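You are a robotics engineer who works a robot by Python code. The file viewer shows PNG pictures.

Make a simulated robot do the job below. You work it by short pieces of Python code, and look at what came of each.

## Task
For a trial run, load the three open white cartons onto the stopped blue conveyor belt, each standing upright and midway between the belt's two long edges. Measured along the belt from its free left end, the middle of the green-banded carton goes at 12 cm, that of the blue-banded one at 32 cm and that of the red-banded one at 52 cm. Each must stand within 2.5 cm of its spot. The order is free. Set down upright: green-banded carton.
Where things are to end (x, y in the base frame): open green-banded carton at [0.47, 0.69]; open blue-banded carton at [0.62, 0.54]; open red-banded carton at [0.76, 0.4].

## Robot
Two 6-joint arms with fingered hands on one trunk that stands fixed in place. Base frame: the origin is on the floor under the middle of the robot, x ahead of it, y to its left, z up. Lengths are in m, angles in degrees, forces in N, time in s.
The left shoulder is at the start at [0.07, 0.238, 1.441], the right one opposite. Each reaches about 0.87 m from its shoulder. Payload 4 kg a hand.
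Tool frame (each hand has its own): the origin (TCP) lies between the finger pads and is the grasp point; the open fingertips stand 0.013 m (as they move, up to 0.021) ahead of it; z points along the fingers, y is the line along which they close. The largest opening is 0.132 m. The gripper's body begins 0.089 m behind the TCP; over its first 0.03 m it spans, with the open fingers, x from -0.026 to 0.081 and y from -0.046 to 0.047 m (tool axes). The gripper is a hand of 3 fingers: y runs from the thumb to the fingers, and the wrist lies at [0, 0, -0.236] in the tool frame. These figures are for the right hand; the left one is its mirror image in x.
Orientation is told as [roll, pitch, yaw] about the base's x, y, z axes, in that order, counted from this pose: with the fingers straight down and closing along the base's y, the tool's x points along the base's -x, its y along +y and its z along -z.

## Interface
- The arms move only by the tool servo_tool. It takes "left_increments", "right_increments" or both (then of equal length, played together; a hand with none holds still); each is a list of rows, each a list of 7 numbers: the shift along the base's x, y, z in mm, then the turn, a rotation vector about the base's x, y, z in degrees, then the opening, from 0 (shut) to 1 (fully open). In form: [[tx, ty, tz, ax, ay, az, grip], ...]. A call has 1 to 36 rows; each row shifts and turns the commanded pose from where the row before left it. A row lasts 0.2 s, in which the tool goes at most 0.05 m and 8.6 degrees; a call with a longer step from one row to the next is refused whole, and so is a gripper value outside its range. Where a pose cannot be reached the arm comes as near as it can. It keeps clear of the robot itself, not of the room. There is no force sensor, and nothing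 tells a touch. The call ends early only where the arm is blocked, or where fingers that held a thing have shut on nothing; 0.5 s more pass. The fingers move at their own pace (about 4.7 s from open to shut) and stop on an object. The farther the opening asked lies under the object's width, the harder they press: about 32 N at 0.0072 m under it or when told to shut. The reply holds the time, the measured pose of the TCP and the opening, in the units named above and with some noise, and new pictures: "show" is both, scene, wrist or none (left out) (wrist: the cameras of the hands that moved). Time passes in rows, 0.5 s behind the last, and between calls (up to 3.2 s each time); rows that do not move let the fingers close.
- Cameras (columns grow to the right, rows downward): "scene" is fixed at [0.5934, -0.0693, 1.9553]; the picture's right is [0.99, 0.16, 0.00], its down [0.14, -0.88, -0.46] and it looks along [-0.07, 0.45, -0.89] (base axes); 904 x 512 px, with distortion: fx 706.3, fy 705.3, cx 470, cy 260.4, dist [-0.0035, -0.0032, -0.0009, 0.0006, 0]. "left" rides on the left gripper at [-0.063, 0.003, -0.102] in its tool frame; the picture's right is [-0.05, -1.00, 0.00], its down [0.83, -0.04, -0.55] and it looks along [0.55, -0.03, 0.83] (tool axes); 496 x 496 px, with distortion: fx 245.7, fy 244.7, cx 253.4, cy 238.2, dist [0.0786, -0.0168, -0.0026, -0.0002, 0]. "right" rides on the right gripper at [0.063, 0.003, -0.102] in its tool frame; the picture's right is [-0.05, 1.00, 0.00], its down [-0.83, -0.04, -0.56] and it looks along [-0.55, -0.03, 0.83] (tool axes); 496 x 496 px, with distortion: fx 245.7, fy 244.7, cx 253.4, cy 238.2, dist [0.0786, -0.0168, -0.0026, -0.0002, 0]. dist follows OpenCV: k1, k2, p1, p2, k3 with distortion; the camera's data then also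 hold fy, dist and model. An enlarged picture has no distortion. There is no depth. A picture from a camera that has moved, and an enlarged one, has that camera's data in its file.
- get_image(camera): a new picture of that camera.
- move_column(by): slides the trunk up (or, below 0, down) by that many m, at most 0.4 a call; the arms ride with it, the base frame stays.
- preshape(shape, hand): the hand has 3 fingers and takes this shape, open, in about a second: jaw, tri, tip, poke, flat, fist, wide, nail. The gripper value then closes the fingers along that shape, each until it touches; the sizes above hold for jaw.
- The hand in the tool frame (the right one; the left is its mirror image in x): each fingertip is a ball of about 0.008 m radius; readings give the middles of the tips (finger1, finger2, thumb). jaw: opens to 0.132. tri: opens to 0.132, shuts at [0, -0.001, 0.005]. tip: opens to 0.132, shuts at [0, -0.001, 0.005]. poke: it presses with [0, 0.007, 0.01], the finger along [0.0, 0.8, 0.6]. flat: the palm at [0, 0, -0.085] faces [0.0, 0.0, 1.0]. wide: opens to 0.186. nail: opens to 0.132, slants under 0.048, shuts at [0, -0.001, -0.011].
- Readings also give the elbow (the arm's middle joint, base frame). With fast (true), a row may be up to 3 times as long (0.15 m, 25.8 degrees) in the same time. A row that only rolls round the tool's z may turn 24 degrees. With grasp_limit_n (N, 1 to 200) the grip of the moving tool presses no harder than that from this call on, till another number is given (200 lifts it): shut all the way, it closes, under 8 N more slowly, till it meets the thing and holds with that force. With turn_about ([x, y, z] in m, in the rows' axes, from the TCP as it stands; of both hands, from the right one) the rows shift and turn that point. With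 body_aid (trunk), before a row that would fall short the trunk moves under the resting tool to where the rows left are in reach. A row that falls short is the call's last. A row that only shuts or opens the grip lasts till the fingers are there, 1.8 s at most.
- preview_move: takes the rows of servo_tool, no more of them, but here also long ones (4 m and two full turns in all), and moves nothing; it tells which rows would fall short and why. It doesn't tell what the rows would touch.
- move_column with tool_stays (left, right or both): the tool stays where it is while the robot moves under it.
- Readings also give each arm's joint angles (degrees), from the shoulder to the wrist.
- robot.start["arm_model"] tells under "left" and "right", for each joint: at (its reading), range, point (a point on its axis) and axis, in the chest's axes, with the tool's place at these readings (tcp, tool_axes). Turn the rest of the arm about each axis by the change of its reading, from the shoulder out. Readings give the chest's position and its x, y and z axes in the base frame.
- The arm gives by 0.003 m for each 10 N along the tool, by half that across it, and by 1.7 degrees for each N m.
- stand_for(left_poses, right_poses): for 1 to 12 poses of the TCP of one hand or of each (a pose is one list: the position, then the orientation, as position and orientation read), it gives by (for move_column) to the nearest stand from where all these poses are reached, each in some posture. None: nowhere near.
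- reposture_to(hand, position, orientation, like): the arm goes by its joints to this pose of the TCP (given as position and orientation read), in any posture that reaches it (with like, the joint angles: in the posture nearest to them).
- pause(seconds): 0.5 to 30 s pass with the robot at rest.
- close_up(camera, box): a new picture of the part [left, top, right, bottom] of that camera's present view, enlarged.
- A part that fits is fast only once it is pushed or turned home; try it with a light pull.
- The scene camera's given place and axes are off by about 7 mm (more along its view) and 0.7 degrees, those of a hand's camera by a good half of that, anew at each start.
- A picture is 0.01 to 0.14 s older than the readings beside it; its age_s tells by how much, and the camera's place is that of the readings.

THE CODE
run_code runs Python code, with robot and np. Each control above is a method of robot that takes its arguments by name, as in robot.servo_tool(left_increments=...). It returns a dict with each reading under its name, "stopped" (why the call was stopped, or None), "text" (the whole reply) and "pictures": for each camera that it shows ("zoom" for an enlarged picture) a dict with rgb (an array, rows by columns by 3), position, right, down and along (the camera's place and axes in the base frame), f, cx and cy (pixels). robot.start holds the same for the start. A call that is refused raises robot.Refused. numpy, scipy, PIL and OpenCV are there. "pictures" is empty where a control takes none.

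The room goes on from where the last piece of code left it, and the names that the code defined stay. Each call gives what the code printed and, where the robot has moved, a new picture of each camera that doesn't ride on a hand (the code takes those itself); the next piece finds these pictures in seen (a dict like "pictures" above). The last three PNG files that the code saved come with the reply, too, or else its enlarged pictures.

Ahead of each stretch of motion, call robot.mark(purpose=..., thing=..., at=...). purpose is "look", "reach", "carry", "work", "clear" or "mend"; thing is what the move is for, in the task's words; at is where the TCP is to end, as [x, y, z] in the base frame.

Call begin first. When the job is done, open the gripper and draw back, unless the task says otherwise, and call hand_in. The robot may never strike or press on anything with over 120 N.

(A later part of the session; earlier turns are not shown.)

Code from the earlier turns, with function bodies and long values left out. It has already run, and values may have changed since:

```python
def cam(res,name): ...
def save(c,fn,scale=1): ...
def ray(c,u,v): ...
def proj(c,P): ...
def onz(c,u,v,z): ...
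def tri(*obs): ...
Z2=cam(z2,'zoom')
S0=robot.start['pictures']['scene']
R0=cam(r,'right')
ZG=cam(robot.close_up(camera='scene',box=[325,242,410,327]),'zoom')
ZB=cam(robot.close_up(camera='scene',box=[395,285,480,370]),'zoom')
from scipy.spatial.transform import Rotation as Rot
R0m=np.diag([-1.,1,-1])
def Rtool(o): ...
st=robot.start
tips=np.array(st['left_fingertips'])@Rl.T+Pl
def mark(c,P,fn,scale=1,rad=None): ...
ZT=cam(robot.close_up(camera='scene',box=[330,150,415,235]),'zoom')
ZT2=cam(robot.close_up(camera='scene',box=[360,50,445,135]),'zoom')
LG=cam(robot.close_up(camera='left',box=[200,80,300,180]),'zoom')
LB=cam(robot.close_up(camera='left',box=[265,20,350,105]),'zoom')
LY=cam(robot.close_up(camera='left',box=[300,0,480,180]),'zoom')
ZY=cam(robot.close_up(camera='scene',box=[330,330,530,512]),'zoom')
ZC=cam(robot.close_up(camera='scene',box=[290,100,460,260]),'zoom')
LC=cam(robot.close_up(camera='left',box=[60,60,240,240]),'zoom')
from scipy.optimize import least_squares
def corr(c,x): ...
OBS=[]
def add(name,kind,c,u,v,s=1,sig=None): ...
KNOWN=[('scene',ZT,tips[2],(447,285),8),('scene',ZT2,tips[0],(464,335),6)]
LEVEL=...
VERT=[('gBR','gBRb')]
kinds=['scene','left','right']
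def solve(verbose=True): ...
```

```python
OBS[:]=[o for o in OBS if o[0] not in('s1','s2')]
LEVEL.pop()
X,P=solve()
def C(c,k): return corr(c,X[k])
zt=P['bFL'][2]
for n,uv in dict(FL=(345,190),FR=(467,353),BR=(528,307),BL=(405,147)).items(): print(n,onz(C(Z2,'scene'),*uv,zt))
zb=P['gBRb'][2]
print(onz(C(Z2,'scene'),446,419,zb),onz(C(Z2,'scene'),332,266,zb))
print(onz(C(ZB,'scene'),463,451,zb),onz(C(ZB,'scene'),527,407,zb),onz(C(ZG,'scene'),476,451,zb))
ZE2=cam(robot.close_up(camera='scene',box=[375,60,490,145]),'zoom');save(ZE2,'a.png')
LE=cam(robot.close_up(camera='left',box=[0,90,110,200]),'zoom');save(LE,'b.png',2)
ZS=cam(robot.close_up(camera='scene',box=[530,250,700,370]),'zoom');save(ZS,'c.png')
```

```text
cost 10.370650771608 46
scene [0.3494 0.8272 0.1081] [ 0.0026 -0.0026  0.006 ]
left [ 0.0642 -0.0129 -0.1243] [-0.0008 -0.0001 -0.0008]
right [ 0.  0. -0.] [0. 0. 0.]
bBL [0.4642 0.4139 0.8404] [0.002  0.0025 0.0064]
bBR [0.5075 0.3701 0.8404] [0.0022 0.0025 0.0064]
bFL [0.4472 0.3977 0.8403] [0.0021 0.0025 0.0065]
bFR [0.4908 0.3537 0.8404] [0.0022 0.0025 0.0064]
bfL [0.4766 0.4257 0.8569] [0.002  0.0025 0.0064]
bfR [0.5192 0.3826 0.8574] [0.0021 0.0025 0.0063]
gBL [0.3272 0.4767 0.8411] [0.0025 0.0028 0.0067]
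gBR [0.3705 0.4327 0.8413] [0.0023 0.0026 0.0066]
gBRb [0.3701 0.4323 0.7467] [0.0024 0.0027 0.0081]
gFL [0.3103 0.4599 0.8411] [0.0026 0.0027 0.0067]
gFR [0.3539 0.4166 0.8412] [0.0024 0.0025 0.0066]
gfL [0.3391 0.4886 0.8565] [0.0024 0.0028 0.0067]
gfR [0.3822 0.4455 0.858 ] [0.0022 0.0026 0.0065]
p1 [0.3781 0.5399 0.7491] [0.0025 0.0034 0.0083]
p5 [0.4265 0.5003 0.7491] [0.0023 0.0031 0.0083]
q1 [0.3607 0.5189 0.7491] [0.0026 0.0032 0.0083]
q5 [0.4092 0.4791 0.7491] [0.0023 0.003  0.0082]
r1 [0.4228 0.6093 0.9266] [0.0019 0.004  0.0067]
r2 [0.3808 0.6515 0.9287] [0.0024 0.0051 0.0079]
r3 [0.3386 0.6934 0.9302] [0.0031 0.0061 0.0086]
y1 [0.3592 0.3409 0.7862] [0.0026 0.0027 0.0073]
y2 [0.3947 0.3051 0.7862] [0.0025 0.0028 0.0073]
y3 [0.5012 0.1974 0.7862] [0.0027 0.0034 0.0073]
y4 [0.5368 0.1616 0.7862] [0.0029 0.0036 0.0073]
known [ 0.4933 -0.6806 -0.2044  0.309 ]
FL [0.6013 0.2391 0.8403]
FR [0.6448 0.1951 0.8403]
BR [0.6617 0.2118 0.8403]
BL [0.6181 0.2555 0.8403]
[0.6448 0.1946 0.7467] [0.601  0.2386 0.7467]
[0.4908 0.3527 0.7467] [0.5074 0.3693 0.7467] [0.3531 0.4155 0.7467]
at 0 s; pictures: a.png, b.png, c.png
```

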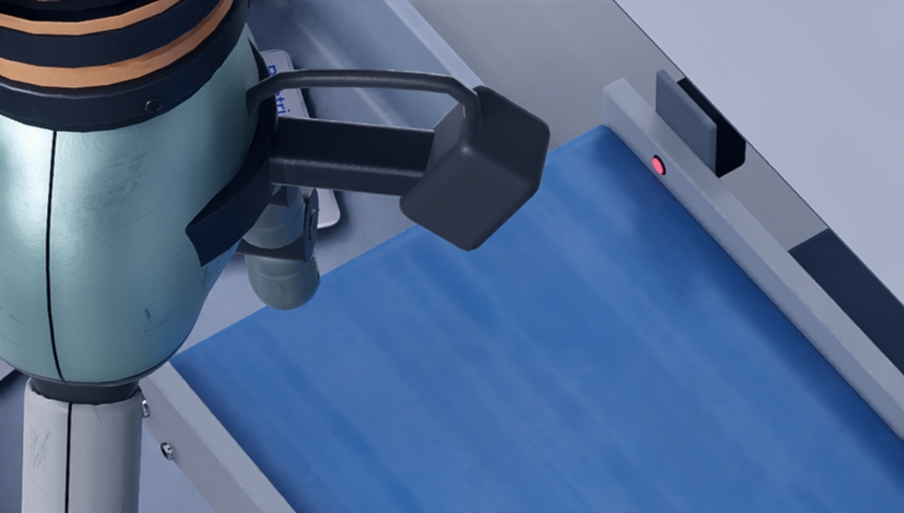

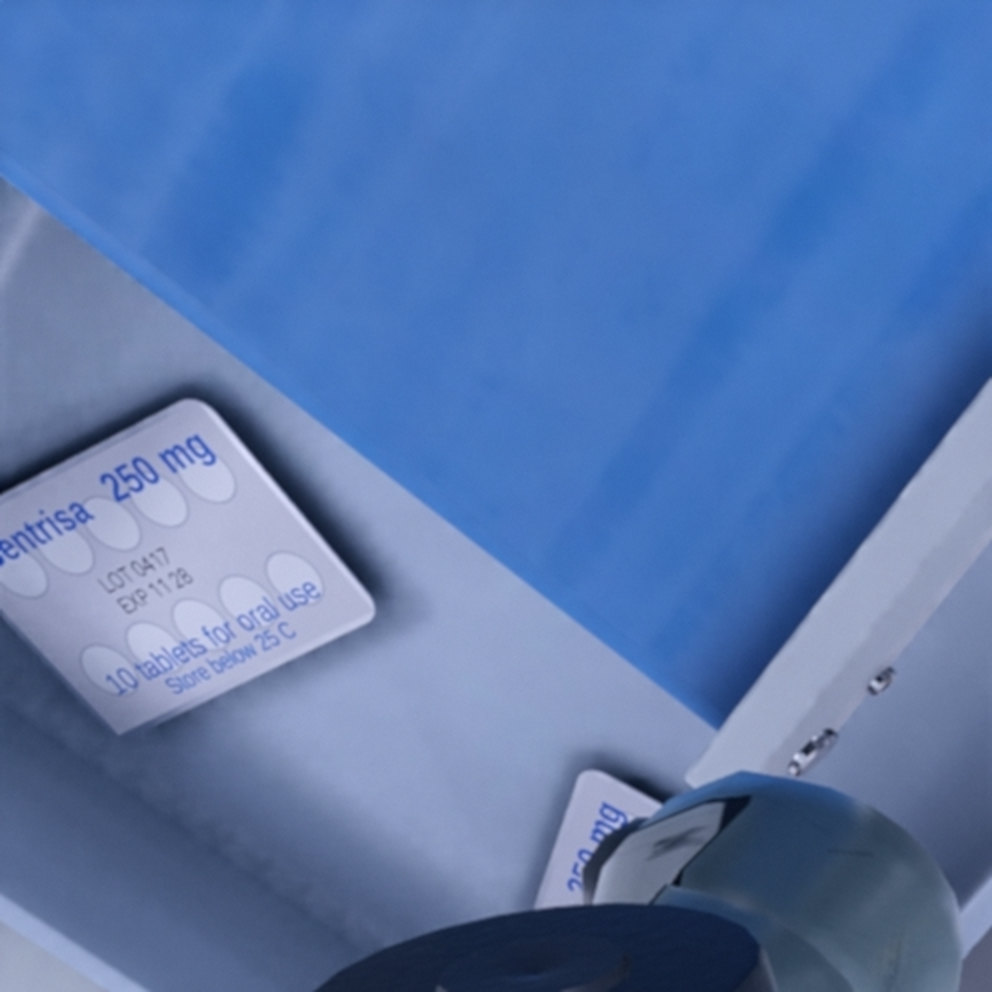

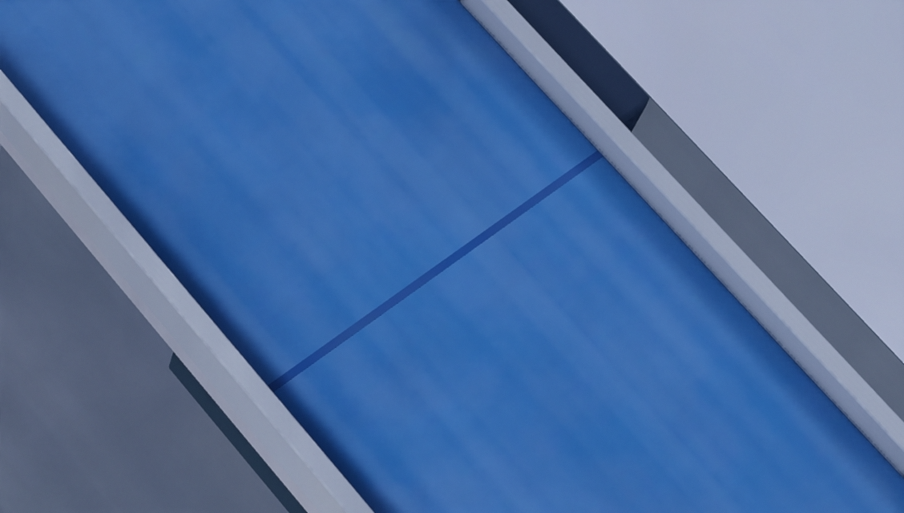

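```python
A=np.array([1,-1,0])/2**.5; N=np.array([1,1,0])/2**.5; UP=np.array([0,0,1.])
def an(p): p=np.array(p);return np.array([p@A,p@N,p[2]])
from scipy.ndimage import map_coordinates,gaussian_filter
LBelt=cam(robot.close_up(camera='left',box=[0,0,200,180]),'zoom')
ZBelt=cam(robot.close_up(camera='scene',box=[380,80,580,250]),'zoom')
def ortho(c,z,a0,a1,n0,n1,res=0.001):
    aa,nn=np.meshgrid(np.arange(a0,a1,res),np.arange(n1,n0,-res))
    Pw=aa[...,None]*A+nn[...,None]*N+z*UP
    uv=proj(c,Pw.reshape(-1,3))
    return np.stack([map_coordinates(c['rgb'][...,k].astype(float),[uv[:,1],uv[:,0]],order=1,cval=np.nan).reshape(aa.shape) for k in range(3)],-1)
for z in np.arange(0.91,0.96,0.0025):
    a=ortho(C(LBelt,'left'),z,-0.25,-0.12,0.765,0.83);b=ortho(C(ZBelt,'scene'),z,-0.25,-0.12,0.765,0.83)
    def hp(x):
        x=x[...,0]/x[...,2];m=np.isfinite(x);x=np.where(m,x,np.nanmean(x));return (gaussian_filter(x,(1,3))-gaussian_filter(x,8))*m
    a=hp(a);b=hp(b);print(round(z,4),round((a*b).sum()/np.sqrt((a*a).sum()*(b*b).sum()),3))
for t in [(0.47,0.69,0),(0.62,0.54,0),(0.76,0.4,0)]: print(an(t))
for z in [0.925,0.935]:
    print(z,[an(onz(C(c,'scene'),*uv,z)) for c,uv in [(ZE2,(169,360)),(ZE2,(606,124)),(ZS,(273,387)),(ZS,(602,155))]])
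print('post',onz(C(S0,'scene'),178,120,0.746),onz(C(S0,'scene'),215,100,0.746))
print('right post',onz(R0,210,255,0.746),onz(R0,0,128,0.76))
```

```text
0.91 0.122
0.9125 0.185
0.915 0.261
0.9175 0.335
0.92 0.401
0.9225 0.465
0.925 0.526
0.9275 0.588
0.93 0.652
0.9325 0.72
0.935 0.798
0.9375 0.865
0.94 0.91
0.9425 0.934
0.945 0.94
0.9475 0.938
0.95 0.928
0.9525 0.918
0.955 0.916
0.9575 0.913
[-0.1556  0.8202  0.    ]
[0.0566 0.8202 0.    ]
[0.2546 0.8202 0.    ]
0.925 [array([-0.2827,  0.7505,  0.925 ]), array([-0.2807,  0.9125,  0.925 ]), array([0.2488, 0.7491, 0.925 ]), array([0.2507, 0.9105, 0.925 ])]
0.935 [array([-0.2754,  0.7468,  0.935 ]), array([-0.2735,  0.9073,  0.935 ]), array([0.2509, 0.7455, 0.935 ]), array([0.2528, 0.9053, 0.935 ])]
post [-0.1527  0.7978  0.746 ] [-0.0921  0.8631  0.746 ]
right post [ 0.9856 -0.3681  0.746 ] [ 0.667  -0.6933  0.76  ]
at 0 s; pictures: 022_zoom.png, 023_zoom.png
```

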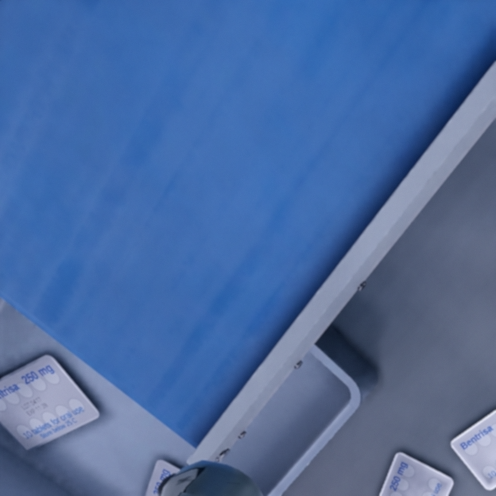

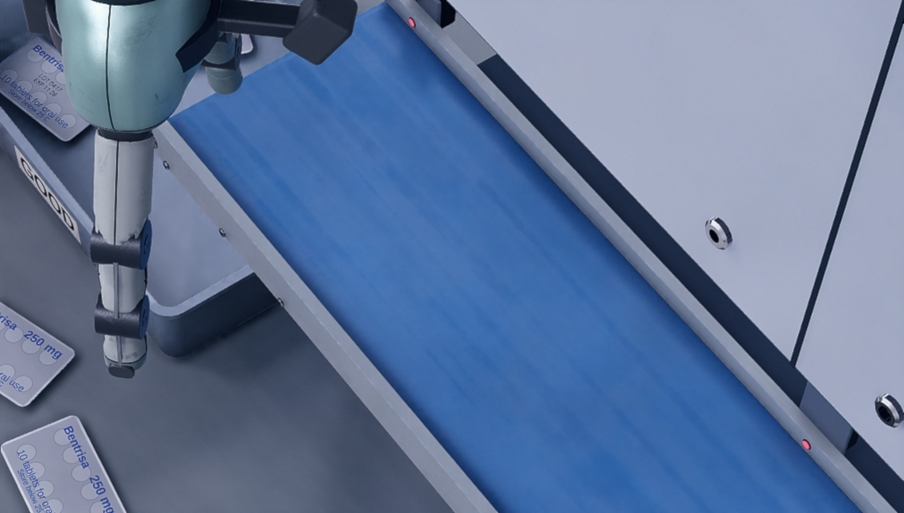

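```python
AM=st['arm_model']['left'];q0=np.array(AM['at']);rng=np.array(AM['range'])
CH0=np.array(st['chest position']);CA=np.array(st['chest axes']).T
def fk(q,dz=0):
    R=np.eye(3);t=np.zeros(3);pts=[]
    for i in range(7):
        p=np.array(AM['point'][i]);ax=np.array(AM['axis'][i]);pts.append(R@p+t)
        if np.linalg.norm(ax)<.5: continue
        Ri=Rot.from_rotvec(ax/np.linalg.norm(ax)*np.radians(q[i]-q0[i])).as_matrix()
        t=R@(p-Ri@p)+t;R=R@Ri
    ch=CH0+[0,0,dz]
    return CA@(R@np.array(AM['tcp'])+t)+ch, CA@R@np.array(AM['tool_axes']).T,[CA@p+ch for p in pts]
print(fk(q0)[:2])
idx=[0,1,3,4,5,6]
def ik(p,R,qi,dz=0):
    def f(x):
        q=np.zeros(7);q[idx]=x;a,b,_=fk(q,dz)
        return np.r_[(a-p)*100,np.degrees(Rot.from_matrix(b@R.T).as_rotvec())*0.3]
    s=least_squares(f,np.clip(np.array(qi)[idx],rng[idx,0]+.01,rng[idx,1]-.01),bounds=(rng[idx,0],rng[idx,1]))
    q=np.zeros(7);q[idx]=s.x;return q,np.linalg.norm(s.fun)
def W(a,n,z): return a*A+n*N+z*UP
cen={'green':np.mean([P[k] for k in['gFL','gFR','gBL','gBR']],0),'blue':np.mean([P[k] for k in['bFL','bFR','bBL','bBR']],0),'red':np.array([0.6315,0.2254,0.8403])}
for k in cen: print(k,cen[k],an(cen[k]))
tg={'green':W(-0.1495,0.82,0.945),'blue':W(0.0505,0.82,0.945),'red':W(0.2505,0.82,0.945)}
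print(tg)
for tilt in [45,60]:
  for dz in [0,-0.12,-0.2]:
    print('tilt',tilt,'dz',dz)
    R=Rtool([0,-tilt,45]);q=q0
    for k in cen:
        for nm,p in [('pick',cen[k]-[0,0,0.03]),('place',tg[k]+[0,0,0.065])]:
            q,e=ik(p,R,q,dz);print('  ',k,nm,np.round(q),round(e,2),fk(q,dz)[2][3])
```

```text
(array([0.4084, 0.4661, 1.2117]), array([[-1.    ,  0.    ,  0.0013],
       [-0.    ,  1.    ,  0.0001],
       [-0.0013,  0.0001, -1.    ]]))
green [0.3405 0.4465 0.8412] [-0.0749  0.5564  0.8412]
blue [0.4774 0.3838 0.8404] [0.0662 0.609  0.8404]
red [0.6315 0.2254 0.8403] [0.2872 0.6059 0.8403]
{'green': array([0.4741, 0.6855, 0.945 ]), 'blue': array([0.6155, 0.5441, 0.945 ]), 'red': array([0.757 , 0.4027, 0.945 ])}
tilt 45 dz 0
   green pick [ -28.   32.    0.   90. -164.   33.  -39.] 6.77 [-0.0336  0.4081  1.1876]
   green place [ -14.   60.    0.   85. -160.   44.  -27.] 0.0 [0.0605 0.5175 1.2802]
   blue pick [  -8.   19.    0.   76. -164.   34.  -55.] 7.61 [0.0586 0.3448 1.1374]
   blue place [  15.   34.    0.   77. -164.   58.  -52.] 3.49 [0.1685 0.4197 1.1938]
   red pick [  38.  -11.    0.   11.  -74.  -40. -165.] 1.21 [0.2878 0.1781 1.2122]
   red place [  60.    2.    0.    2.  -68.  -38. -172.] 3.87 [0.3622 0.2485 1.307 ]
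tilt 45 dz -0.12
   green pick [ -36.   53.    0.  118. -164.   60.  -14.] 5.94 [-0.0215  0.4933  1.1465]
   green place [ -25.   90.    0.   96. -143.   50.   -8.] 1.93 [0.0969 0.5593 1.3084]
   blue pick [ -12.   29.    0.  104. -164.   61.  -41.] 7.14 [0.0407 0.3959 1.0417]
   blue place [  19.   40.    0.   92. -164.   76.  -48.] 2.27 [0.1784 0.4447 1.0988]
   red pick [  12.    6.    0.   78. -164.   51.  -63.] 11.54 [0.1662 0.272  1.0158]
   red place [  41.   20.    0.   67. -164.   68.  -63.] 7.89 [0.2902 0.3477 1.1134]
tilt 45 dz -0.2
   green pick [ -45.   79.    0.  132. -164.   70.   16.] 4.16 [0.0485 0.5535 1.177 ]
   green place [ -10.   90.    0.   96. -132.   66.  -23.] 3.54 [0.0994 0.5593 1.2362]
   blue pick [ -11.   36.    0.  118. -164.   76.  -33.] 6.11 [0.0484 0.4262 0.9803]
   blue place [  26.   42.    0.   97. -164.   87.  -49.] 1.6 [0.2014 0.4522 1.0392]
   red pick [  14.    8.    0.   92. -164.   68.  -58.] 11.66 [0.1747 0.2847 0.9403]
   red place [  46.   21.    0.   73. -164.   78.  -62.] 7.86 [0.3042 0.3546 1.0533]
tilt 60 dz 0
   green pick [ -25.    9.    0.   78.  -78.  -36. -157.] 0.0 [-0.0388  0.2876  1.142 ]
   green place [ -22.   56.    0.   86.  -20.  -35. -172.] 1.65 [0.0299 0.5036 1.2625]
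   blue pick [  -4.    0.    0.   62.  -80.  -38. -166.] 0.0 [0.0797 0.239  1.1194]
   blue place [  11.   18.    0.   66.  -64.  -35. -172.] 5.35 [0.1553 0.3401 1.1478]
   red pick [  34.  -12.    0.   11.  -97.  -43. -147.] 2.84 [0.2699 0.1721 1.1979]
   red place [  59.    1.    0.    2.  -77.  -39. -170.] 0.79 [0.3602 0.2458 1.3025]
tilt 60 dz -0.12
   green pick [ -37.   55.    0.  117. -164.   57.  -12.] 10.17 [-0.0168  0.5018  1.157 ]
   green place [ -33.   92.    0.  100. -164.   52.   14.] 2.47 [0.1007 0.5591 1.3137]
   blue pick [ -17.   31.    0.  103. -164.   47.  -44.] 10.33 [0.0205 0.4058 1.0504]
   blue place [  10.   45.    0.   97. -164.   63.  -43.] 4.7 [0.1388 0.4665 1.1043]
   red pick [   4.    0.    0.   67. -164.    2.  -86.] 12.79 [0.1235 0.2409 1.0038]
   red place [  33.   21.    0.   74. -164.   54.  -67.] 9.56 [0.2563 0.3543 1.0856]
tilt 60 dz -0.2
   green pick [ -66.  129.    0.  135. -164.   74.   71.] 6.62 [0.2658 0.4883 1.2956]
   green place [ -22.   90.    0.  105. -163.   66.    6.] 4.26 [0.0976 0.5593 1.23  ]
   blue pick [ -16.   41.    0.  119. -164.   66.  -32.] 9.47 [0.0317 0.4482 0.9996]
   blue place [  15.   49.    0.  104. -164.   73.  -41.] 3.6 [0.1525 0.4803 1.0451]
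   red pick [   3.    7.    0.   93. -164.   39.  -72.] 13.59 [0.1188 0.2771 0.9253]
   red place [  37.   23.    0.   82. -164.   65.  -65.] 9.41 [0.2705 0.3645 1.023 ]
at 0 s; pictures: none, as the robot has not moved
```

```python
def ikfree(p,R,qi,dz=0):
    def f(x):
        q=np.zeros(7);q[idx]=x;a,b,_=fk(q,dz)
        return np.r_[(a-p)*100,np.degrees(Rot.from_matrix(b@R.T).as_rotvec())*0.3]
    s=least_squares(f,np.array(qi,float)[idx],method='lm',max_nfev=200)
    q=np.zeros(7);q[idx]=s.x;return q,np.linalg.norm(s.fun)
def Rg(tilt,flip):
    R=Rtool([0,-tilt,45])
    return R@np.diag([-1.,-1,1]) if flip else R
for flip,tilts in [(0,[45,75,85]),(1,[30,45])]:
 for tilt in tilts:
  for dz in [-0.06,-0.15]:
    print('flip',flip,'tilt',tilt,'dz',dz)
    R=Rg(tilt,flip);q=np.array([-20,30,0,90,-10,-40,-20 if flip else -200])
    for k in cen:
        s=''
        for nm,p in [('pick',cen[k]-[0,0,0.03]),('place',tg[k]+[0,0,0.10])]:
            q,e=ikfree(p,R,q,dz);s+=f'  {k} {nm} {np.round(q).astype(int)} {e:.1f}'
        print(s)
```

```text
flip 0 tilt 45 dz -0.06
  green pick [ -32   19    0  104  -29  -48 -196] 0.0  green place [ -30   90    0   95   33  -45 -183] 1.1
  blue pick [  -8    4    0   88  -35  -52 -208] 0.0  blue place [  20   32    0   89    1  -75 -227] 0.0
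  red pick [  26  -13    0   43  -61  -52 -190] 0.0  red place [  47    5    0   53  -28  -67 -224] 0.0
flip 0 tilt 45 dz -0.15
  green pick [ -38   30    0  122  -20  -63 -195] 0.0  green place [ -13   90    0   97   46  -63 -200] 3.4
  blue pick [ -10    6    0  107  -28  -66 -218] 0.0  blue place [  27   36    0   95    5  -88 -230] 0.0
  red pick [  20  -17    0   69  -54  -63 -209] 0.0  red place [  51    5    0   62  -25  -78 -231] 0.0
flip 0 tilt 75 dz -0.06
  green pick [ -28    7    0   81 -101  -45 -142] 0.0  green place [ -29   67    0   97  -28  -50 -158] 0.0
  blue pick [  -7   -2    0   66 -102  -45 -151] 0.0  blue place [   7   24    0   89  -39  -50 -203] 0.0
  red pick [  33  -14    0   11 -113  -56 -138] 2.1  red place [  79    0    0  -33 -113  -48 -133] 0.0
flip 0 tilt 75 dz -0.15
  green pick [ -38   10    0  105  -83  -46 -162] 0.0  green place [ -38   90    0  106  -15  -67 -146] 2.6
  blue pick [ -15   -3    0   91  -85  -43 -176] 0.0  blue place [  10   30    0  101  -28  -61 -213] 0.0
  red pick [  19  -18    0   48 -105  -55 -164] 0.0  red place [  36    0    0   69  -57  -54 -213] 0.0
flip 0 tilt 85 dz -0.06
  green pick [ -23    5    0   68 -118  -54 -126] 0.0  green place [ -24   56    0   92  -49  -49 -154] 0.0
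  blue pick [  -1   -2    0   50 -121  -55 -132] 0.0  blue place [   7   21    0   84  -60  -43 -187] 0.0
  red pick [  31  -14    0   11 -122  -59 -132] 3.8  red place [  36    0    0   46  -91  -45 -174] 0.0
flip 0 tilt 85 dz -0.15
  green pick [ -35    7    0   95 -103  -50 -145] 0.0  green place [ -44   90    0  104  -28  -70 -136] 1.0
  blue pick [-112  183    0   82   48  -95  -81] 0.0  blue place [ -69  153    0   98   21  -78 -103] 0.0
  red pick [-126  197    0   27   61  -79 -120] 0.0  red place [ -81  180    0   65   53  -63 -116] 0.0
flip 1 tilt 30 dz -0.06
  green pick [-29  29   0 106  -2 -60 -26] 0.0  green place [-15  83   0  87  59 -54 -37] 0.0
  blue pick [ -3  10   0  90 -13 -66 -39] 0.0  blue place [ 30  33   0  79  12 -87 -54] 0.0
  red pick [ 30 -10   0  45 -36 -59 -27] 0.0  red place [ 59   8   0  36 -15 -73 -49] 0.0
flip 1 tilt 30 dz -0.15
  green pick [-35  46   0 123   7 -71 -14] 0.0  green place [ -6  90   0  88  68 -66 -41] 1.3
  blue pick [ -4  14   0 106  -8 -82 -42] 0.0  blue place [ 38  35   0  84  13 -98 -56] 0.0
  red pick [ 26 -12   0  68 -34 -75 -38] 0.0  red place [ 63   8   0  45 -15 -85 -53] 0.0
flip 1 tilt 45 dz -0.06
  green pick [-32  19   0 104 -29 -48 -16] 0.0  green place [-30  90   0  95  33 -45  -3] 1.1
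  blue pick [ -8   4   0  89 -35 -52 -28] 0.0  blue place [ 20  32   0  89   1 -75 -47] 0.0
  red pick [ 26 -13   0  43 -61 -52 -10] 0.0  red place [ 47   5   0  53 -28 -67 -44] 0.0
flip 1 tilt 45 dz -0.15
  green pick [-38  30   0 122 -20 -63 -15] 0.0  green place [-13  90   0  97  46 -63 -20] 3.4
  blue pick [-10   6   0 107 -28 -66 -38] 0.0  blue place [ 27  36   0  95   5 -88 -50] 0.0
  red pick [ 20 -17   0  69 -54 -63 -29] 0.0  red place [ 51   5   0  62 -25 -78 -51] 0.0
at 0 s; pictures: none, as the robot has not moved
```

```python
TILT=53
RG=Rg(TILT,1);ZT_=RG[:,2]
def ori(R): return Rot.from_matrix(R@R0m.T).as_euler('xyz',degrees=True)
print(RG,ori(RG))
for dz in [0,-0.05,-0.08]:
    q=np.array([-20,30,0,90,-10,-40,-20]);print('dz',dz)
    for k in cen:
        s=''
        for nm,p in [('pick',cen[k]-[0,0,0.03]),('up',cen[k]+[0,0,0.21]+0.08*N),('over',tg[k]+[0,0,0.10]),('place',tg[k]+[0,0,0.065])]:
            q,e=ikfree(p-0.012*ZT_,RG,q,dz);s+=f' {nm} {np.round(q[idx]).astype(int)} {e:.1f}'
        print(k,s)
pre=cen['green']-[0,0,0.03]-0.11*ZT_+[0,0,0.04]
qe,e=ikfree(pre,RG,[-20,30,0,90,-10,-40,-20]);print(pre,qe,e)
hp_=np.array([[0,.084,.01],[0,-.084,.01],[-.085,0,-.1],[0,0,-.236]])
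for s in np.linspace(0,1,11):
    p,R,pts=fk(q0+(qe-q0)*s)
    print(round(s,1),p,an(p),[np.round(an(p+R@h)[1:],2) for h in hp_],np.round(pts[3],2))
```

```text
[[ 0.4255  0.7071  0.5647]
 [ 0.4255 -0.7071  0.5647]
 [ 0.7986 -0.     -0.6018]] [   0.   53. -135.]
dz 0
green  pick [-28  11  87 -58 -37   5] 0.0 up [-37  58 129 -11 -73   3] 0.0 over [-59 108  95   1 -41  53] 0.0 place [-73 119  90  -4 -42  73] 0.0
blue  pick [-115  179   72   41  -58   96] 0.0 up [-71 165 111  33 -58  87] 0.0 over [-75 153  87  30 -41  72] 0.0 place [-82 155  82  30 -40  76] 0.0
red  pick [-133  193   11   83  -44   41] 1.4 up [-143  191  -52  124  -60  -25] 0.0 over [-129  178  -29  134  -47  -24] 0.0 place [-127  178  -20  128  -43  -16] 0.0
dz -0.05
green  pick [-33  13 100 -48 -43  -4] 0.0 up [-46  90 135   1 -81  30] 0.5 over [-36  90 100  12 -48  16] 1.3 place [-32  80  97   9 -44   8] 0.0
blue  pick [-11   1  86 -52 -45 -17] 0.0 up [  0  18 118 -21 -81 -43] 0.0 over [ 14  30  93  -8 -69 -42] 0.0 place [ 13  28  89 -11 -64 -40] 0.0
red  pick [ 25 -15  37 -78 -50   5] 0.0 up [ 27 -14  81 -51 -71 -42] 0.0 over [ 41   3  60 -36 -63 -40] 0.0 place [ 40   3  54 -39 -58 -36] 0.0
dz -0.08
green  pick [-36  15 107 -44 -47  -8] 0.0 up [-41  90 138   5 -87  27] 1.5 over [-31  90 102  18 -54  10] 2.5 place [-37  90  99  12 -47  17] 1.1
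blue  pick [-12   1  93 -48 -49 -22] 0.0 up [  2  19 121 -19 -86 -44] 0.0 over [ 15  32  96  -6 -74 -43] 0.0 place [ 14  30  93  -8 -69 -42] 0.0
red  pick [ 21 -16  50 -73 -52  -5] 0.0 up [ 29 -15  84 -51 -74 -46] 0.0 over [ 41   3  64 -35 -66 -43] 0.0 place [ 41   3  59 -37 -62 -39] 0.0
[0.2784 0.3843 0.9174] [-46.171    3.2886   0.     115.728  -54.8927 -43.5086  -9.0771] 2.3160871222842457e-13
0.0 [0.4084 0.4661 1.2117] [-0.0409  0.6184  1.2117] [array([0.68, 1.2 ]), array([0.56, 1.2 ]), array([0.68, 1.31]), array([0.62, 1.45])] [0.11 0.55 1.38]
0.1 [0.4351 0.3871 1.1622] [0.0339 0.5814 1.1622] [array([0.63, 1.13]), array([0.53, 1.18]), array([0.66, 1.26]), array([0.61, 1.39])] [0.11 0.54 1.33]
0.2 [0.4544 0.3135 1.1366] [0.0997 0.543  1.1366] [array([0.58, 1.08]), array([0.51, 1.18]), array([0.64, 1.22]), array([0.6 , 1.33])] [0.1  0.52 1.29]
0.3 [0.4714 0.2574 1.1297] [0.1513 0.5153 1.1297] [array([0.52, 1.06]), array([0.5 , 1.19]), array([0.62, 1.19]), array([0.57, 1.27])] [0.08 0.5  1.26]
0.4 [0.4879 0.227  1.1311] [0.1845 0.5055 1.1311] [array([0.49, 1.05]), array([0.52, 1.2 ]), array([0.6 , 1.15]), array([0.54, 1.22])] [0.05 0.48 1.22]
0.5 [0.5014 0.2249 1.1291] [0.1955 0.5136 1.1291] [array([0.47, 1.06]), array([0.56, 1.2 ]), array([0.58, 1.11]), array([0.5 , 1.18])] [0.02 0.45 1.2 ]
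0.6 [0.5055 0.2479 1.1137] [0.1821 0.5327 1.1137] [array([0.48, 1.05]), array([0.6 , 1.17]), array([0.56, 1.06]), array([0.46, 1.14])] [-0.01  0.41  1.18]
0.7 [0.4912 0.2874 1.0802] [0.1441 0.5506 1.0802] [array([0.49, 1.04]), array([0.62, 1.12]), array([0.52, 1.02]), array([0.42, 1.11])] [-0.05  0.38  1.17]
0.8 [0.4505 0.3316 1.0301] [0.0841 0.5531 1.0301] [array([0.51, 1.01]), array([0.62, 1.05]), array([0.47, 0.97]), array([0.37, 1.09])] [-0.08  0.34  1.17]
0.9 [0.379  0.3677 0.9717] [0.008  0.528  0.9717] [array([0.51, 0.96]), array([0.57, 0.97]), array([0.41, 0.94]), array([0.33, 1.07])] [-0.11  0.3   1.18]
1.0 [0.2784 0.3843 0.9174] [-0.0749  0.4686  0.9174] [array([0.48, 0.91]), array([0.48, 0.91]), array([0.34, 0.91]), array([0.28, 1.06])] [-0.14  0.26  1.2 ]
at 0 s; pictures: none, as the robot has not moved
```

```python
robot.mark(purpose='reach',thing='green-banded carton',at=[float(x) for x in cen['green']-[0,0,0.03]-0.01*ZT_])
res=robot.reposture_to(hand='left',position=[float(x) for x in pre],orientation=[float(x) for x in ori(RG)],like=[float(x) for x in qe])
print(res['text'])
L1=cam(robot.get_image(camera='left'),'left')
mark(C(L1,'left'),[P[k] for k in P],'a.png',2)
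```

```text
time_s: 5.1
left_position: [0.2794, 0.3846, 0.9183]
left_orientation: [0.0, 52.7, -135.0]
left_width: 0.1319
left_shape: jaw
left_fingertips: [[-0.0115, 0.0743, 0.0056], [0.0118, 0.0741, 0.0045], [-0.0004, -0.0748, 0.0041]]
left_joint angles: [-46.5, 3.8, 0.0, 116.2, -54.3, -43.8, -9.1]
left_elbow: [-0.1381, 0.2578, 1.1986]
right_position: [0.6554, -0.2384, 1.1596]
right_orientation: [-0.1, 0.0, 0.0]
right_width: 0.1318
right_shape: jaw
right_fingertips: [[0.013, 0.0742, 0.0051], [-0.0126, 0.0739, 0.0053], [0.0002, -0.0749, 0.0034]]
right_joint angles: [57.2, 0.0, 0.0, 57.8, -0.1, -114.9, -90.0]
right_elbow: [0.3579, -0.2374, 1.2924]
trunk travel left (down, up): [-0.886, 0.054]
chest position: [0.0022, -0.0012, 1.4398]
chest axes: [[1.0, 0.0, -0.0018], [0.0, 1.0, -0.0001], [0.0018, 0.0001, 1.0]]
at 5 s; pictures: scene, a.png
```

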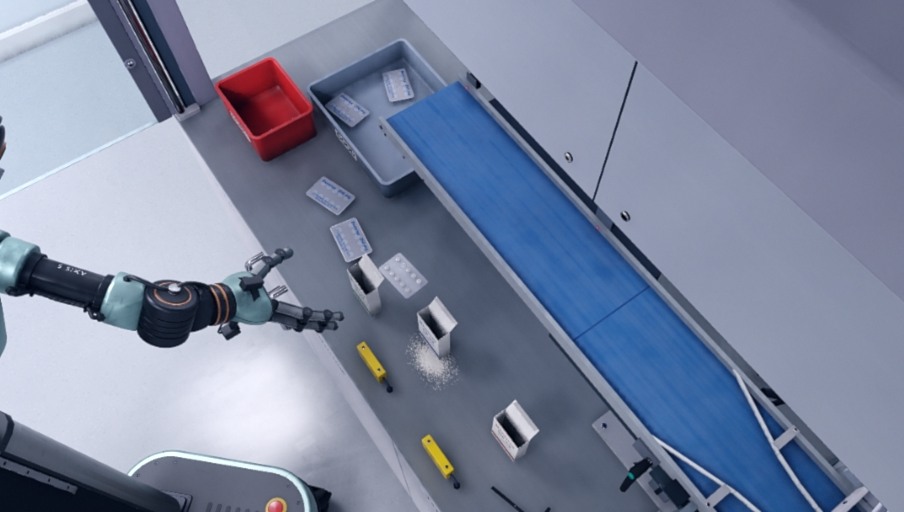

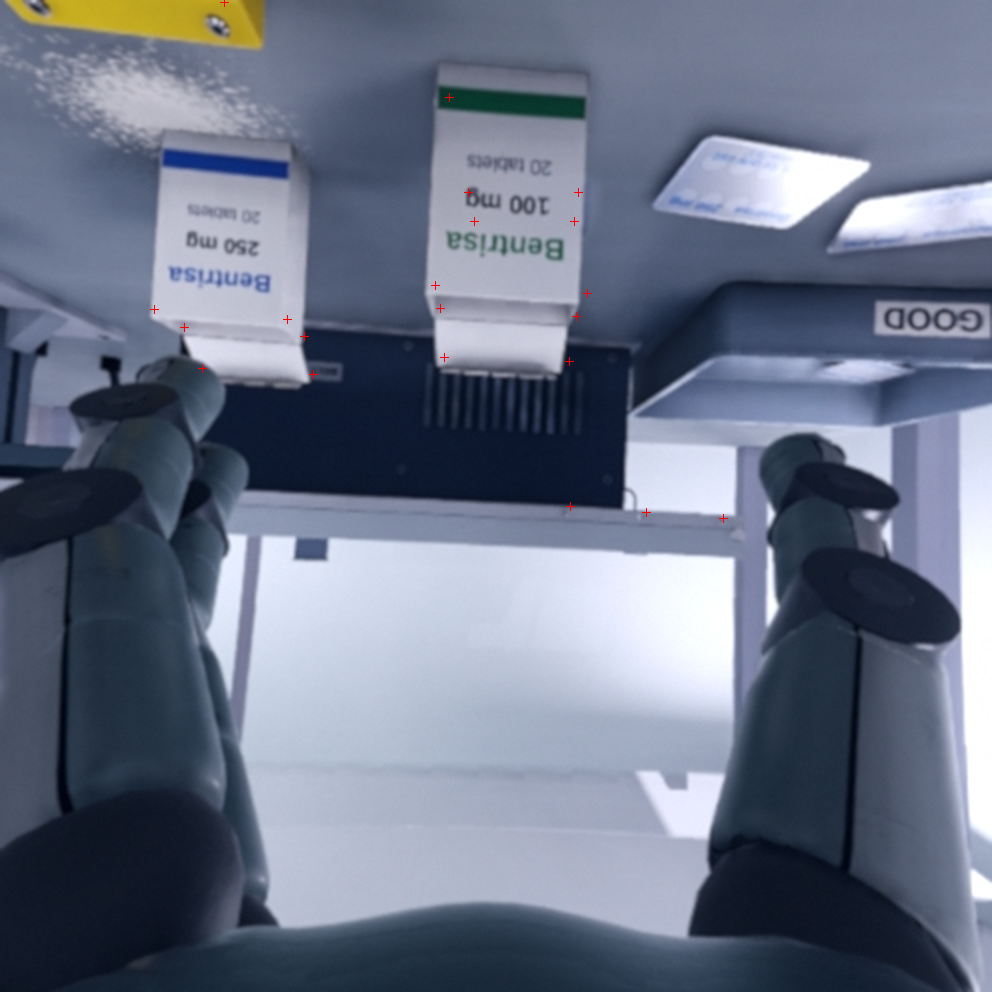

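```python
r1=res
M1=cam(robot.close_up(camera='left',box=[165,20,345,200]),'zoom');save(M1,'a.png',2)
M2=cam(robot.close_up(camera='left',box=[5,0,205,200]),'zoom');save(M2,'b.png',2)
M3=cam(robot.close_up(camera='left',box=[270,200,390,320]),'zoom');save(M3,'c.png',2)
print(L1['position'],M1['position'],M2['position'],M3['position'],L1['along'],M1['along'],M2['along'])
```

```text
[0.1964 0.2978 0.93  ] [0.1964 0.2978 0.93  ] [0.1964 0.2978 0.93  ] [0.1964 0.2978 0.93  ] [ 0.6846  0.7262 -0.0631] [ 0.6846  0.7262 -0.0631] [ 0.6846  0.7262 -0.0631]
at 5 s; pictures: a.png, b.png, c.png
```

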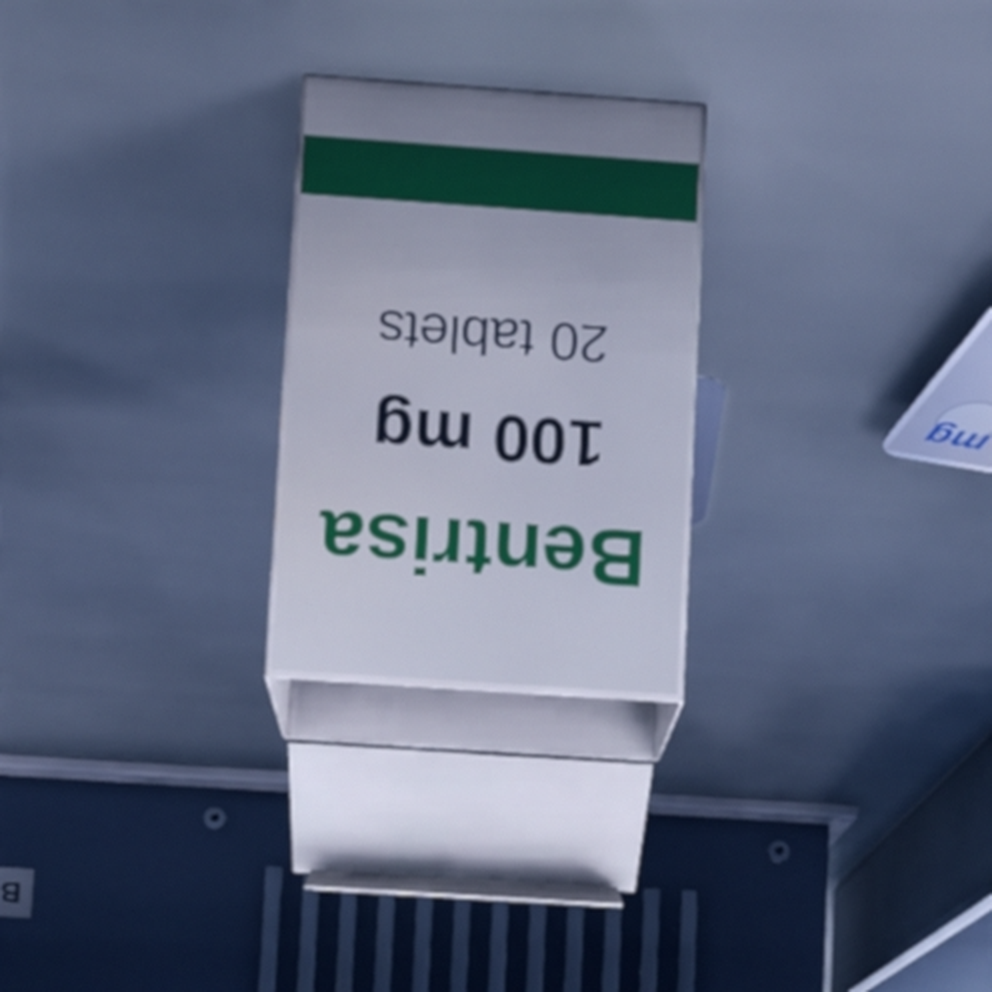

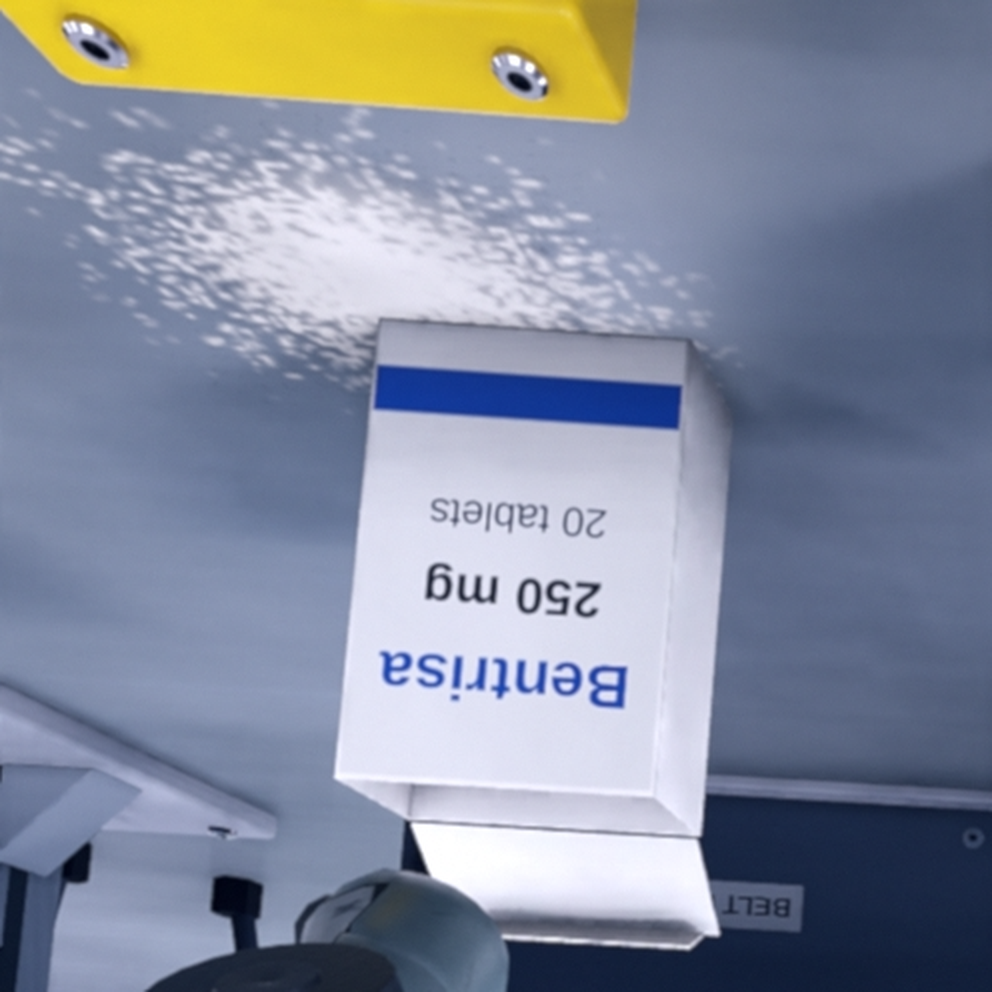

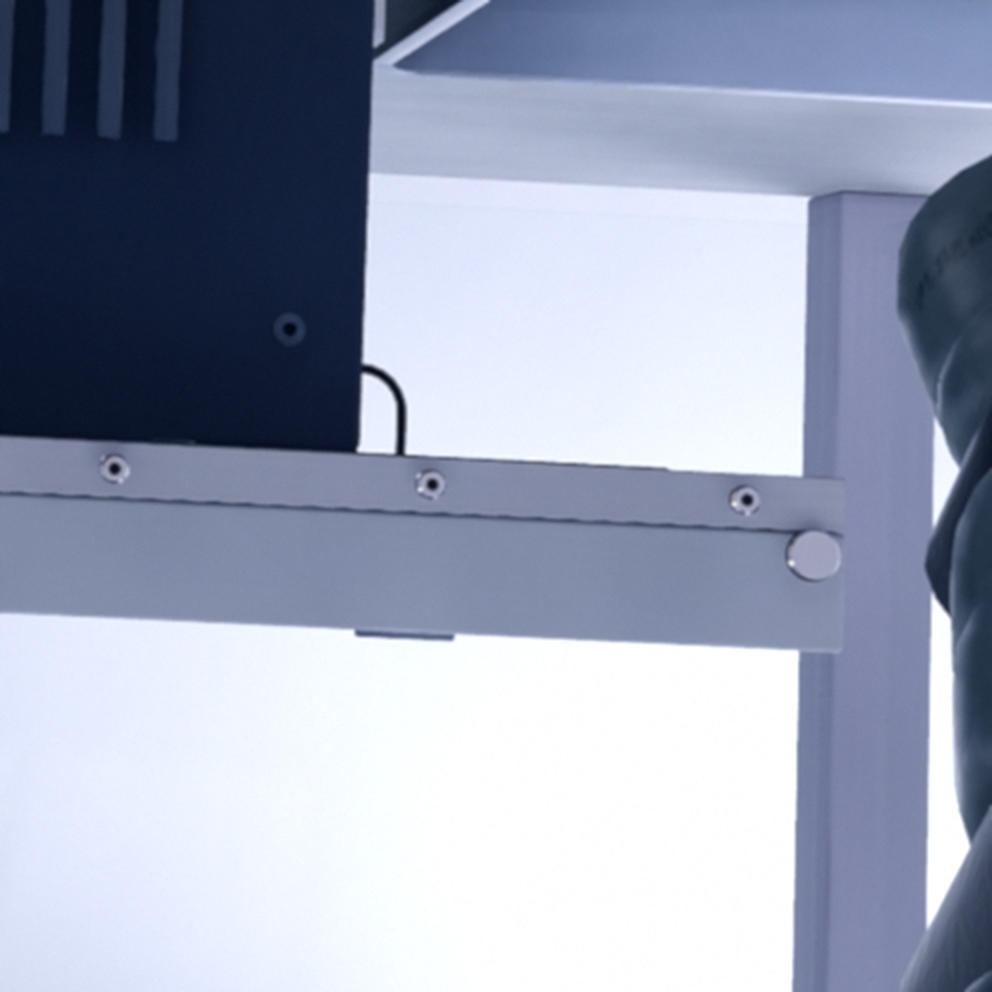

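```python
def tipsw(r): return np.array(r['left_fingertips'])@Rtool(r['left_orientation']).T+np.array(r['left_position'])
t1=tipsw(r1)
T1=cam(robot.close_up(camera='scene',box=[260,240,360,340]),'zoom');mark(C(T1,'scene'),t1,'a.png',1,0.008)
E1=cam(robot.close_up(camera='scene',box=[365,65,485,185]),'zoom');save(E1,'b.png',1.5)
```

```text
at 5 s; pictures: a.png, b.png
```

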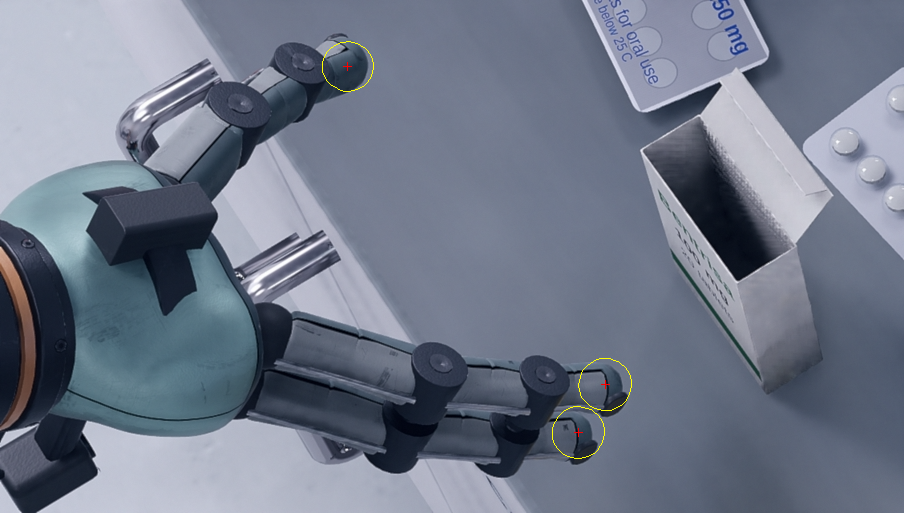

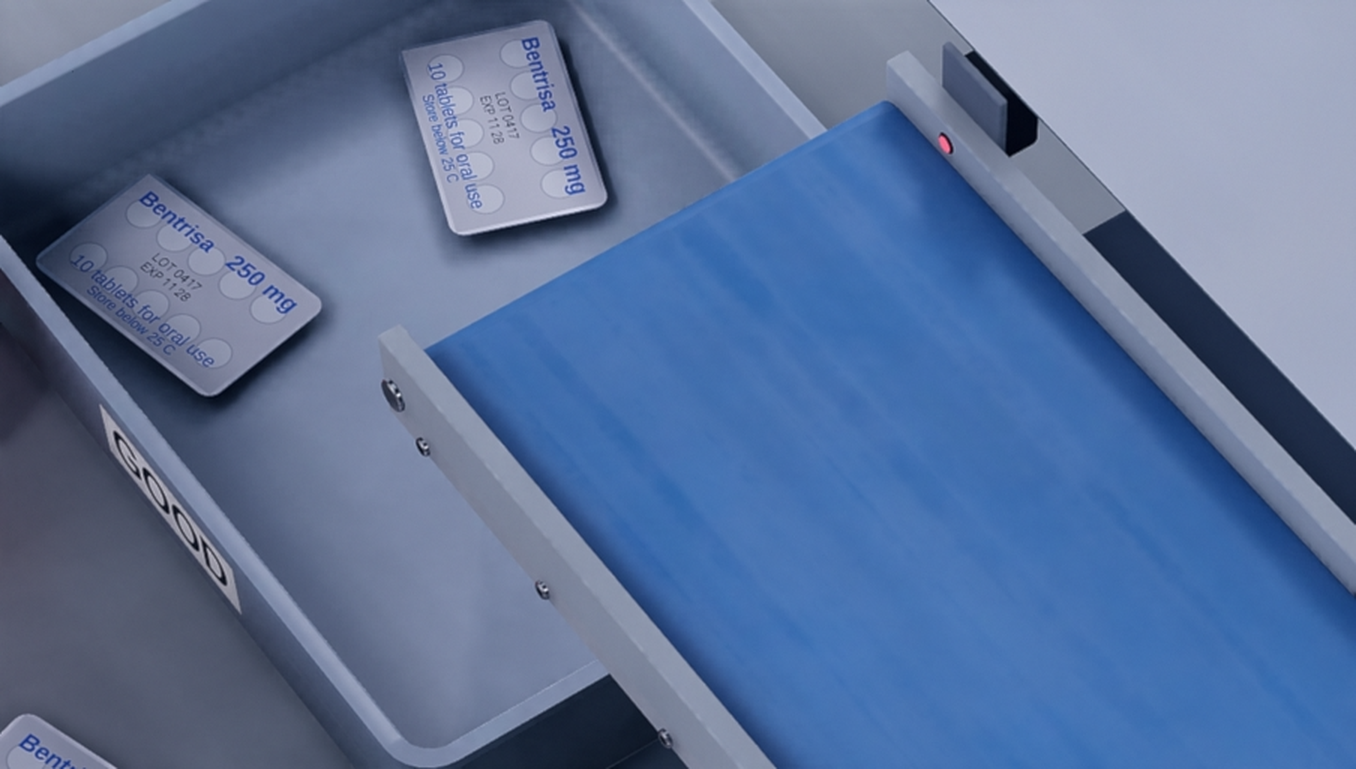

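```python
for n,b in dict(gFR=(265,677),gFL=(684,701),gBR=(286,741),gBL=(656,762),gfR=(293,873),gfL=(637,893),gFRb=(305,73),gFLb=(707,103)).items(): add(n,'left',M1,*b,s=2)
for n,b in dict(bFR=(335,777),bFL=(656,796),bBR=(409,821),bBL=(702,836),bfL=(720,936),bFRb=(380,318),bFLb=(688,339),y1=(520,75),y2=(95,43)).items(): add(n,'left',M2,*b,s=2)
for n,b in dict(r1=(114,468),r2=(431,484),r3=(746,499),ax=(816,556),rend=(841,653)).items(): add(n,'left',M3,*b,s=2)
for n,b in dict(r1=(664,739),r2=(542,590),r3=(422,447),ax=(391,397),rend=(379,335)).items(): add(n,'scene',E1,*b,s=1.5)
add('gFRb','scene',ZG,476,451);add('bFRb','scene',ZB,463,451)
VERT[:]=[('gBR','gBRb'),('gFR','gFRb'),('gFL','gFLb'),('bFR','bFRb'),('bFL','bFLb')]
LEVEL+= [(['gBRb','gFRb','gFLb','bFRb','bFLb'],0.0005),(['r1','r2','r3'],0.0004)]
KNOWN+=[('scene',T1,t1[2],(342,64),5),('scene',T1,t1[1],(597,387),5),('scene',T1,t1[0],(567,436),5)]
def solve(verbose=True):
    global VIEW
    names=sorted({o[0] for o in OBS})
    vkey=lambda c: tuple(np.round(c['position'],4))
    views=sorted({vkey(o[2]) for o in OBS if o[1]=='left'})
    P0=[]
    for n in names:
        ob=[(o[2],o[3],o[4]) for o in OBS if o[0]==n]
        P0.append(P[n] if n in P else tri(*ob)[0] if len({tuple(np.round(o[0]['position'],2)) for o in ob})>1 else onz(*ob[0],0.76))
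    nv=12+6*len(views)
    x0=np.r_[np.zeros(nv),np.ravel(P0)]
    def un(x): return {'scene':x[:6],'left':x[6:12]},dict(zip(views,x[12:nv].reshape(-1,6))),dict(zip(names,x[nv:].reshape(-1,3)))
    def pj(c,p):
        if 'dist' in c: return proj(c,p)[0]
        d=p-c['position'];w=d@c['along'];return np.array([d@c['right']/w*c['f']+c['cx'],d@c['down']/w*c['f']+c['cy']])
    def f(x):
        X,V,Pp=un(x);r=[];cc={}
        def g(k,c):
            if id(c) not in cc: cc[id(c)]=corr(c,X[k]+(V[vkey(c)] if k=='left' else 0))
            return cc[id(c)]
        for n,k,c,u,v,s in OBS: r+=list((pj(g(k,c),Pp[n])-[u,v])/s)
        for k,c,Pw,uv,s in KNOWN: r+=list((pj(corr(c,X[k]),Pw)-uv)/s)
        for gq,s in LEVEL:
            zz=np.array([Pp[n][2] for n in gq]);r+=list((zz-zz.mean())/s)
        for a,b in VERT: r+=list((Pp[a]-Pp[b])[:2]/0.0007)
        r+=list(X['scene'][:3]/np.radians(0.6))+list(X['scene'][3:]/[0.006,0.006,0.01])
        r+=list(X['left'][:3]/np.radians(0.35))+list(X['left'][3:]/0.003)
        for v in V.values(): r+=list(v[:3]/np.radians(0.08))+list(v[3:]/0.0005)
        return np.array(r)
    s=least_squares(f,x0,x_scale=0.01)
    X,VIEW,Pp=un(s.x)
    sd=np.sqrt(np.diag(np.linalg.pinv(s.jac.T@s.jac)))
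    if verbose:
        print('cost',2*s.cost,len(s.fun)-len(s.x))
        for k in X: print(k,np.degrees(X[k][:3]),X[k][3:])
        print('sd left',np.degrees(sd[6:9]),sd[9:12])
        for k,v in VIEW.items(): print(np.array(k),np.degrees(v[:3]),v[3:])
        for i,n in enumerate(names): print(n,an(Pp[n]),sd[nv+3*i:nv+3+3*i])
        for i,o in enumerate(OBS):
            if np.abs(s.fun[2*i:2*i+2]).max()>2: print('res',o[0],o[1],s.fun[2*i:2*i+2])
        print('known',s.fun[2*len(OBS):2*len(OBS)+2*len(KNOWN)])
    return X,Pp
X,P=solve()
F1=cam(robot.close_up(camera='left',box=[40,160,150,270]),'zoom');mark(C(F1,'left'),t1,'a.png',2,0.008)
F2=cam(robot.close_up(camera='left',box=[350,180,460,290]),'zoom');mark(C(F2,'left'),t1,'b.png',2,0.008)
```

```text
cost 26.343568692155394 108
scene [ 0.3815  0.8413 -0.2246] [ 0.003  -0.0033  0.0121]
left [ 0.196   0.0681 -0.3715] [ 0.0003  0.0001 -0.0012]
sd left [0.1384 0.1714 0.1288] [0.001  0.0013 0.0011]
[0.1964 0.2978 0.93  ] [-0.0045 -0.0257  0.004 ] [ 0.     -0.      0.0001]
[0.4751 0.4688 1.3109] [ 0.0148  0.0293 -0.0234] [-0.      0.     -0.0001]
ax [-0.2626  0.7275  0.9411] [0.0011 0.0013 0.0014]
bBL [0.0365 0.6221 0.8441] [0.0008 0.0007 0.0015]
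bBR [0.0978 0.622  0.8444] [0.0009 0.0007 0.0015]
bFL [0.0364 0.5986 0.8441] [0.0008 0.0007 0.0015]
bFLb [0.0369 0.5984 0.7503] [0.001  0.0007 0.0017]
bFR [0.0979 0.5986 0.8441] [0.0009 0.0007 0.0015]
bFRb [0.0979 0.5986 0.7502] [0.001  0.0008 0.0017]
bfL [0.0371 0.6389 0.8615] [0.0008 0.0007 0.0015]
bfR [0.0972 0.6388 0.8616] [0.0009 0.0008 0.0018]
gBL [-0.1032  0.5692  0.8446] [0.0007 0.0007 0.0014]
gBR [-0.042   0.5691  0.8447] [0.0007 0.0007 0.0014]
gBRb [-0.042   0.5686  0.7504] [0.0008 0.0008 0.0018]
gFL [-0.1035  0.5455  0.8443] [0.0007 0.0008 0.0014]
gFLb [-0.1035  0.5455  0.7503] [0.0008 0.0009 0.0017]
gFR [-0.0419  0.5458  0.8444] [0.0007 0.0007 0.0014]
gFRb [-0.0422  0.5455  0.7503] [0.0008 0.0007 0.0017]
gfL [-0.1029  0.5859  0.8619] [0.0007 0.0007 0.0014]
gfR [-0.0425  0.5861  0.8619] [0.0007 0.0006 0.0014]
p1 [-0.1121  0.6494  0.7539] [0.001  0.001  0.0023]
p5 [-0.0504  0.6559  0.7539] [0.001  0.0009 0.0023]
q1 [-0.1094  0.6225  0.7538] [0.001  0.001  0.0023]
q5 [-0.0474  0.629   0.7538] [0.0009 0.0009 0.0023]
r1 [-0.1296  0.7287  0.931 ] [0.0009 0.0008 0.0014]
r2 [-0.1896  0.7289  0.9311] [0.0009 0.0009 0.0014]
r3 [-0.2497  0.7288  0.9311] [0.001  0.0011 0.0014]
rend [-0.2691  0.7301  0.9593] [0.0011 0.0013 0.0014]
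y1 [0.0153 0.4972 0.7913] [0.0008 0.0007 0.0016]
y2 [0.0653 0.4972 0.7913] [0.0009 0.0008 0.0016]
y3 [0.2153 0.4971 0.7911] [0.0011 0.0012 0.0017]
y4 [0.2653 0.4973 0.7911] [0.0012 0.0013 0.0017]
known [-0.0577 -0.7243 -0.1271 -0.1351 -0.1027  0.2328  0.1964 -0.0796  0.7536
 -0.2781]
at 5 s; pictures: a.png, b.png
```

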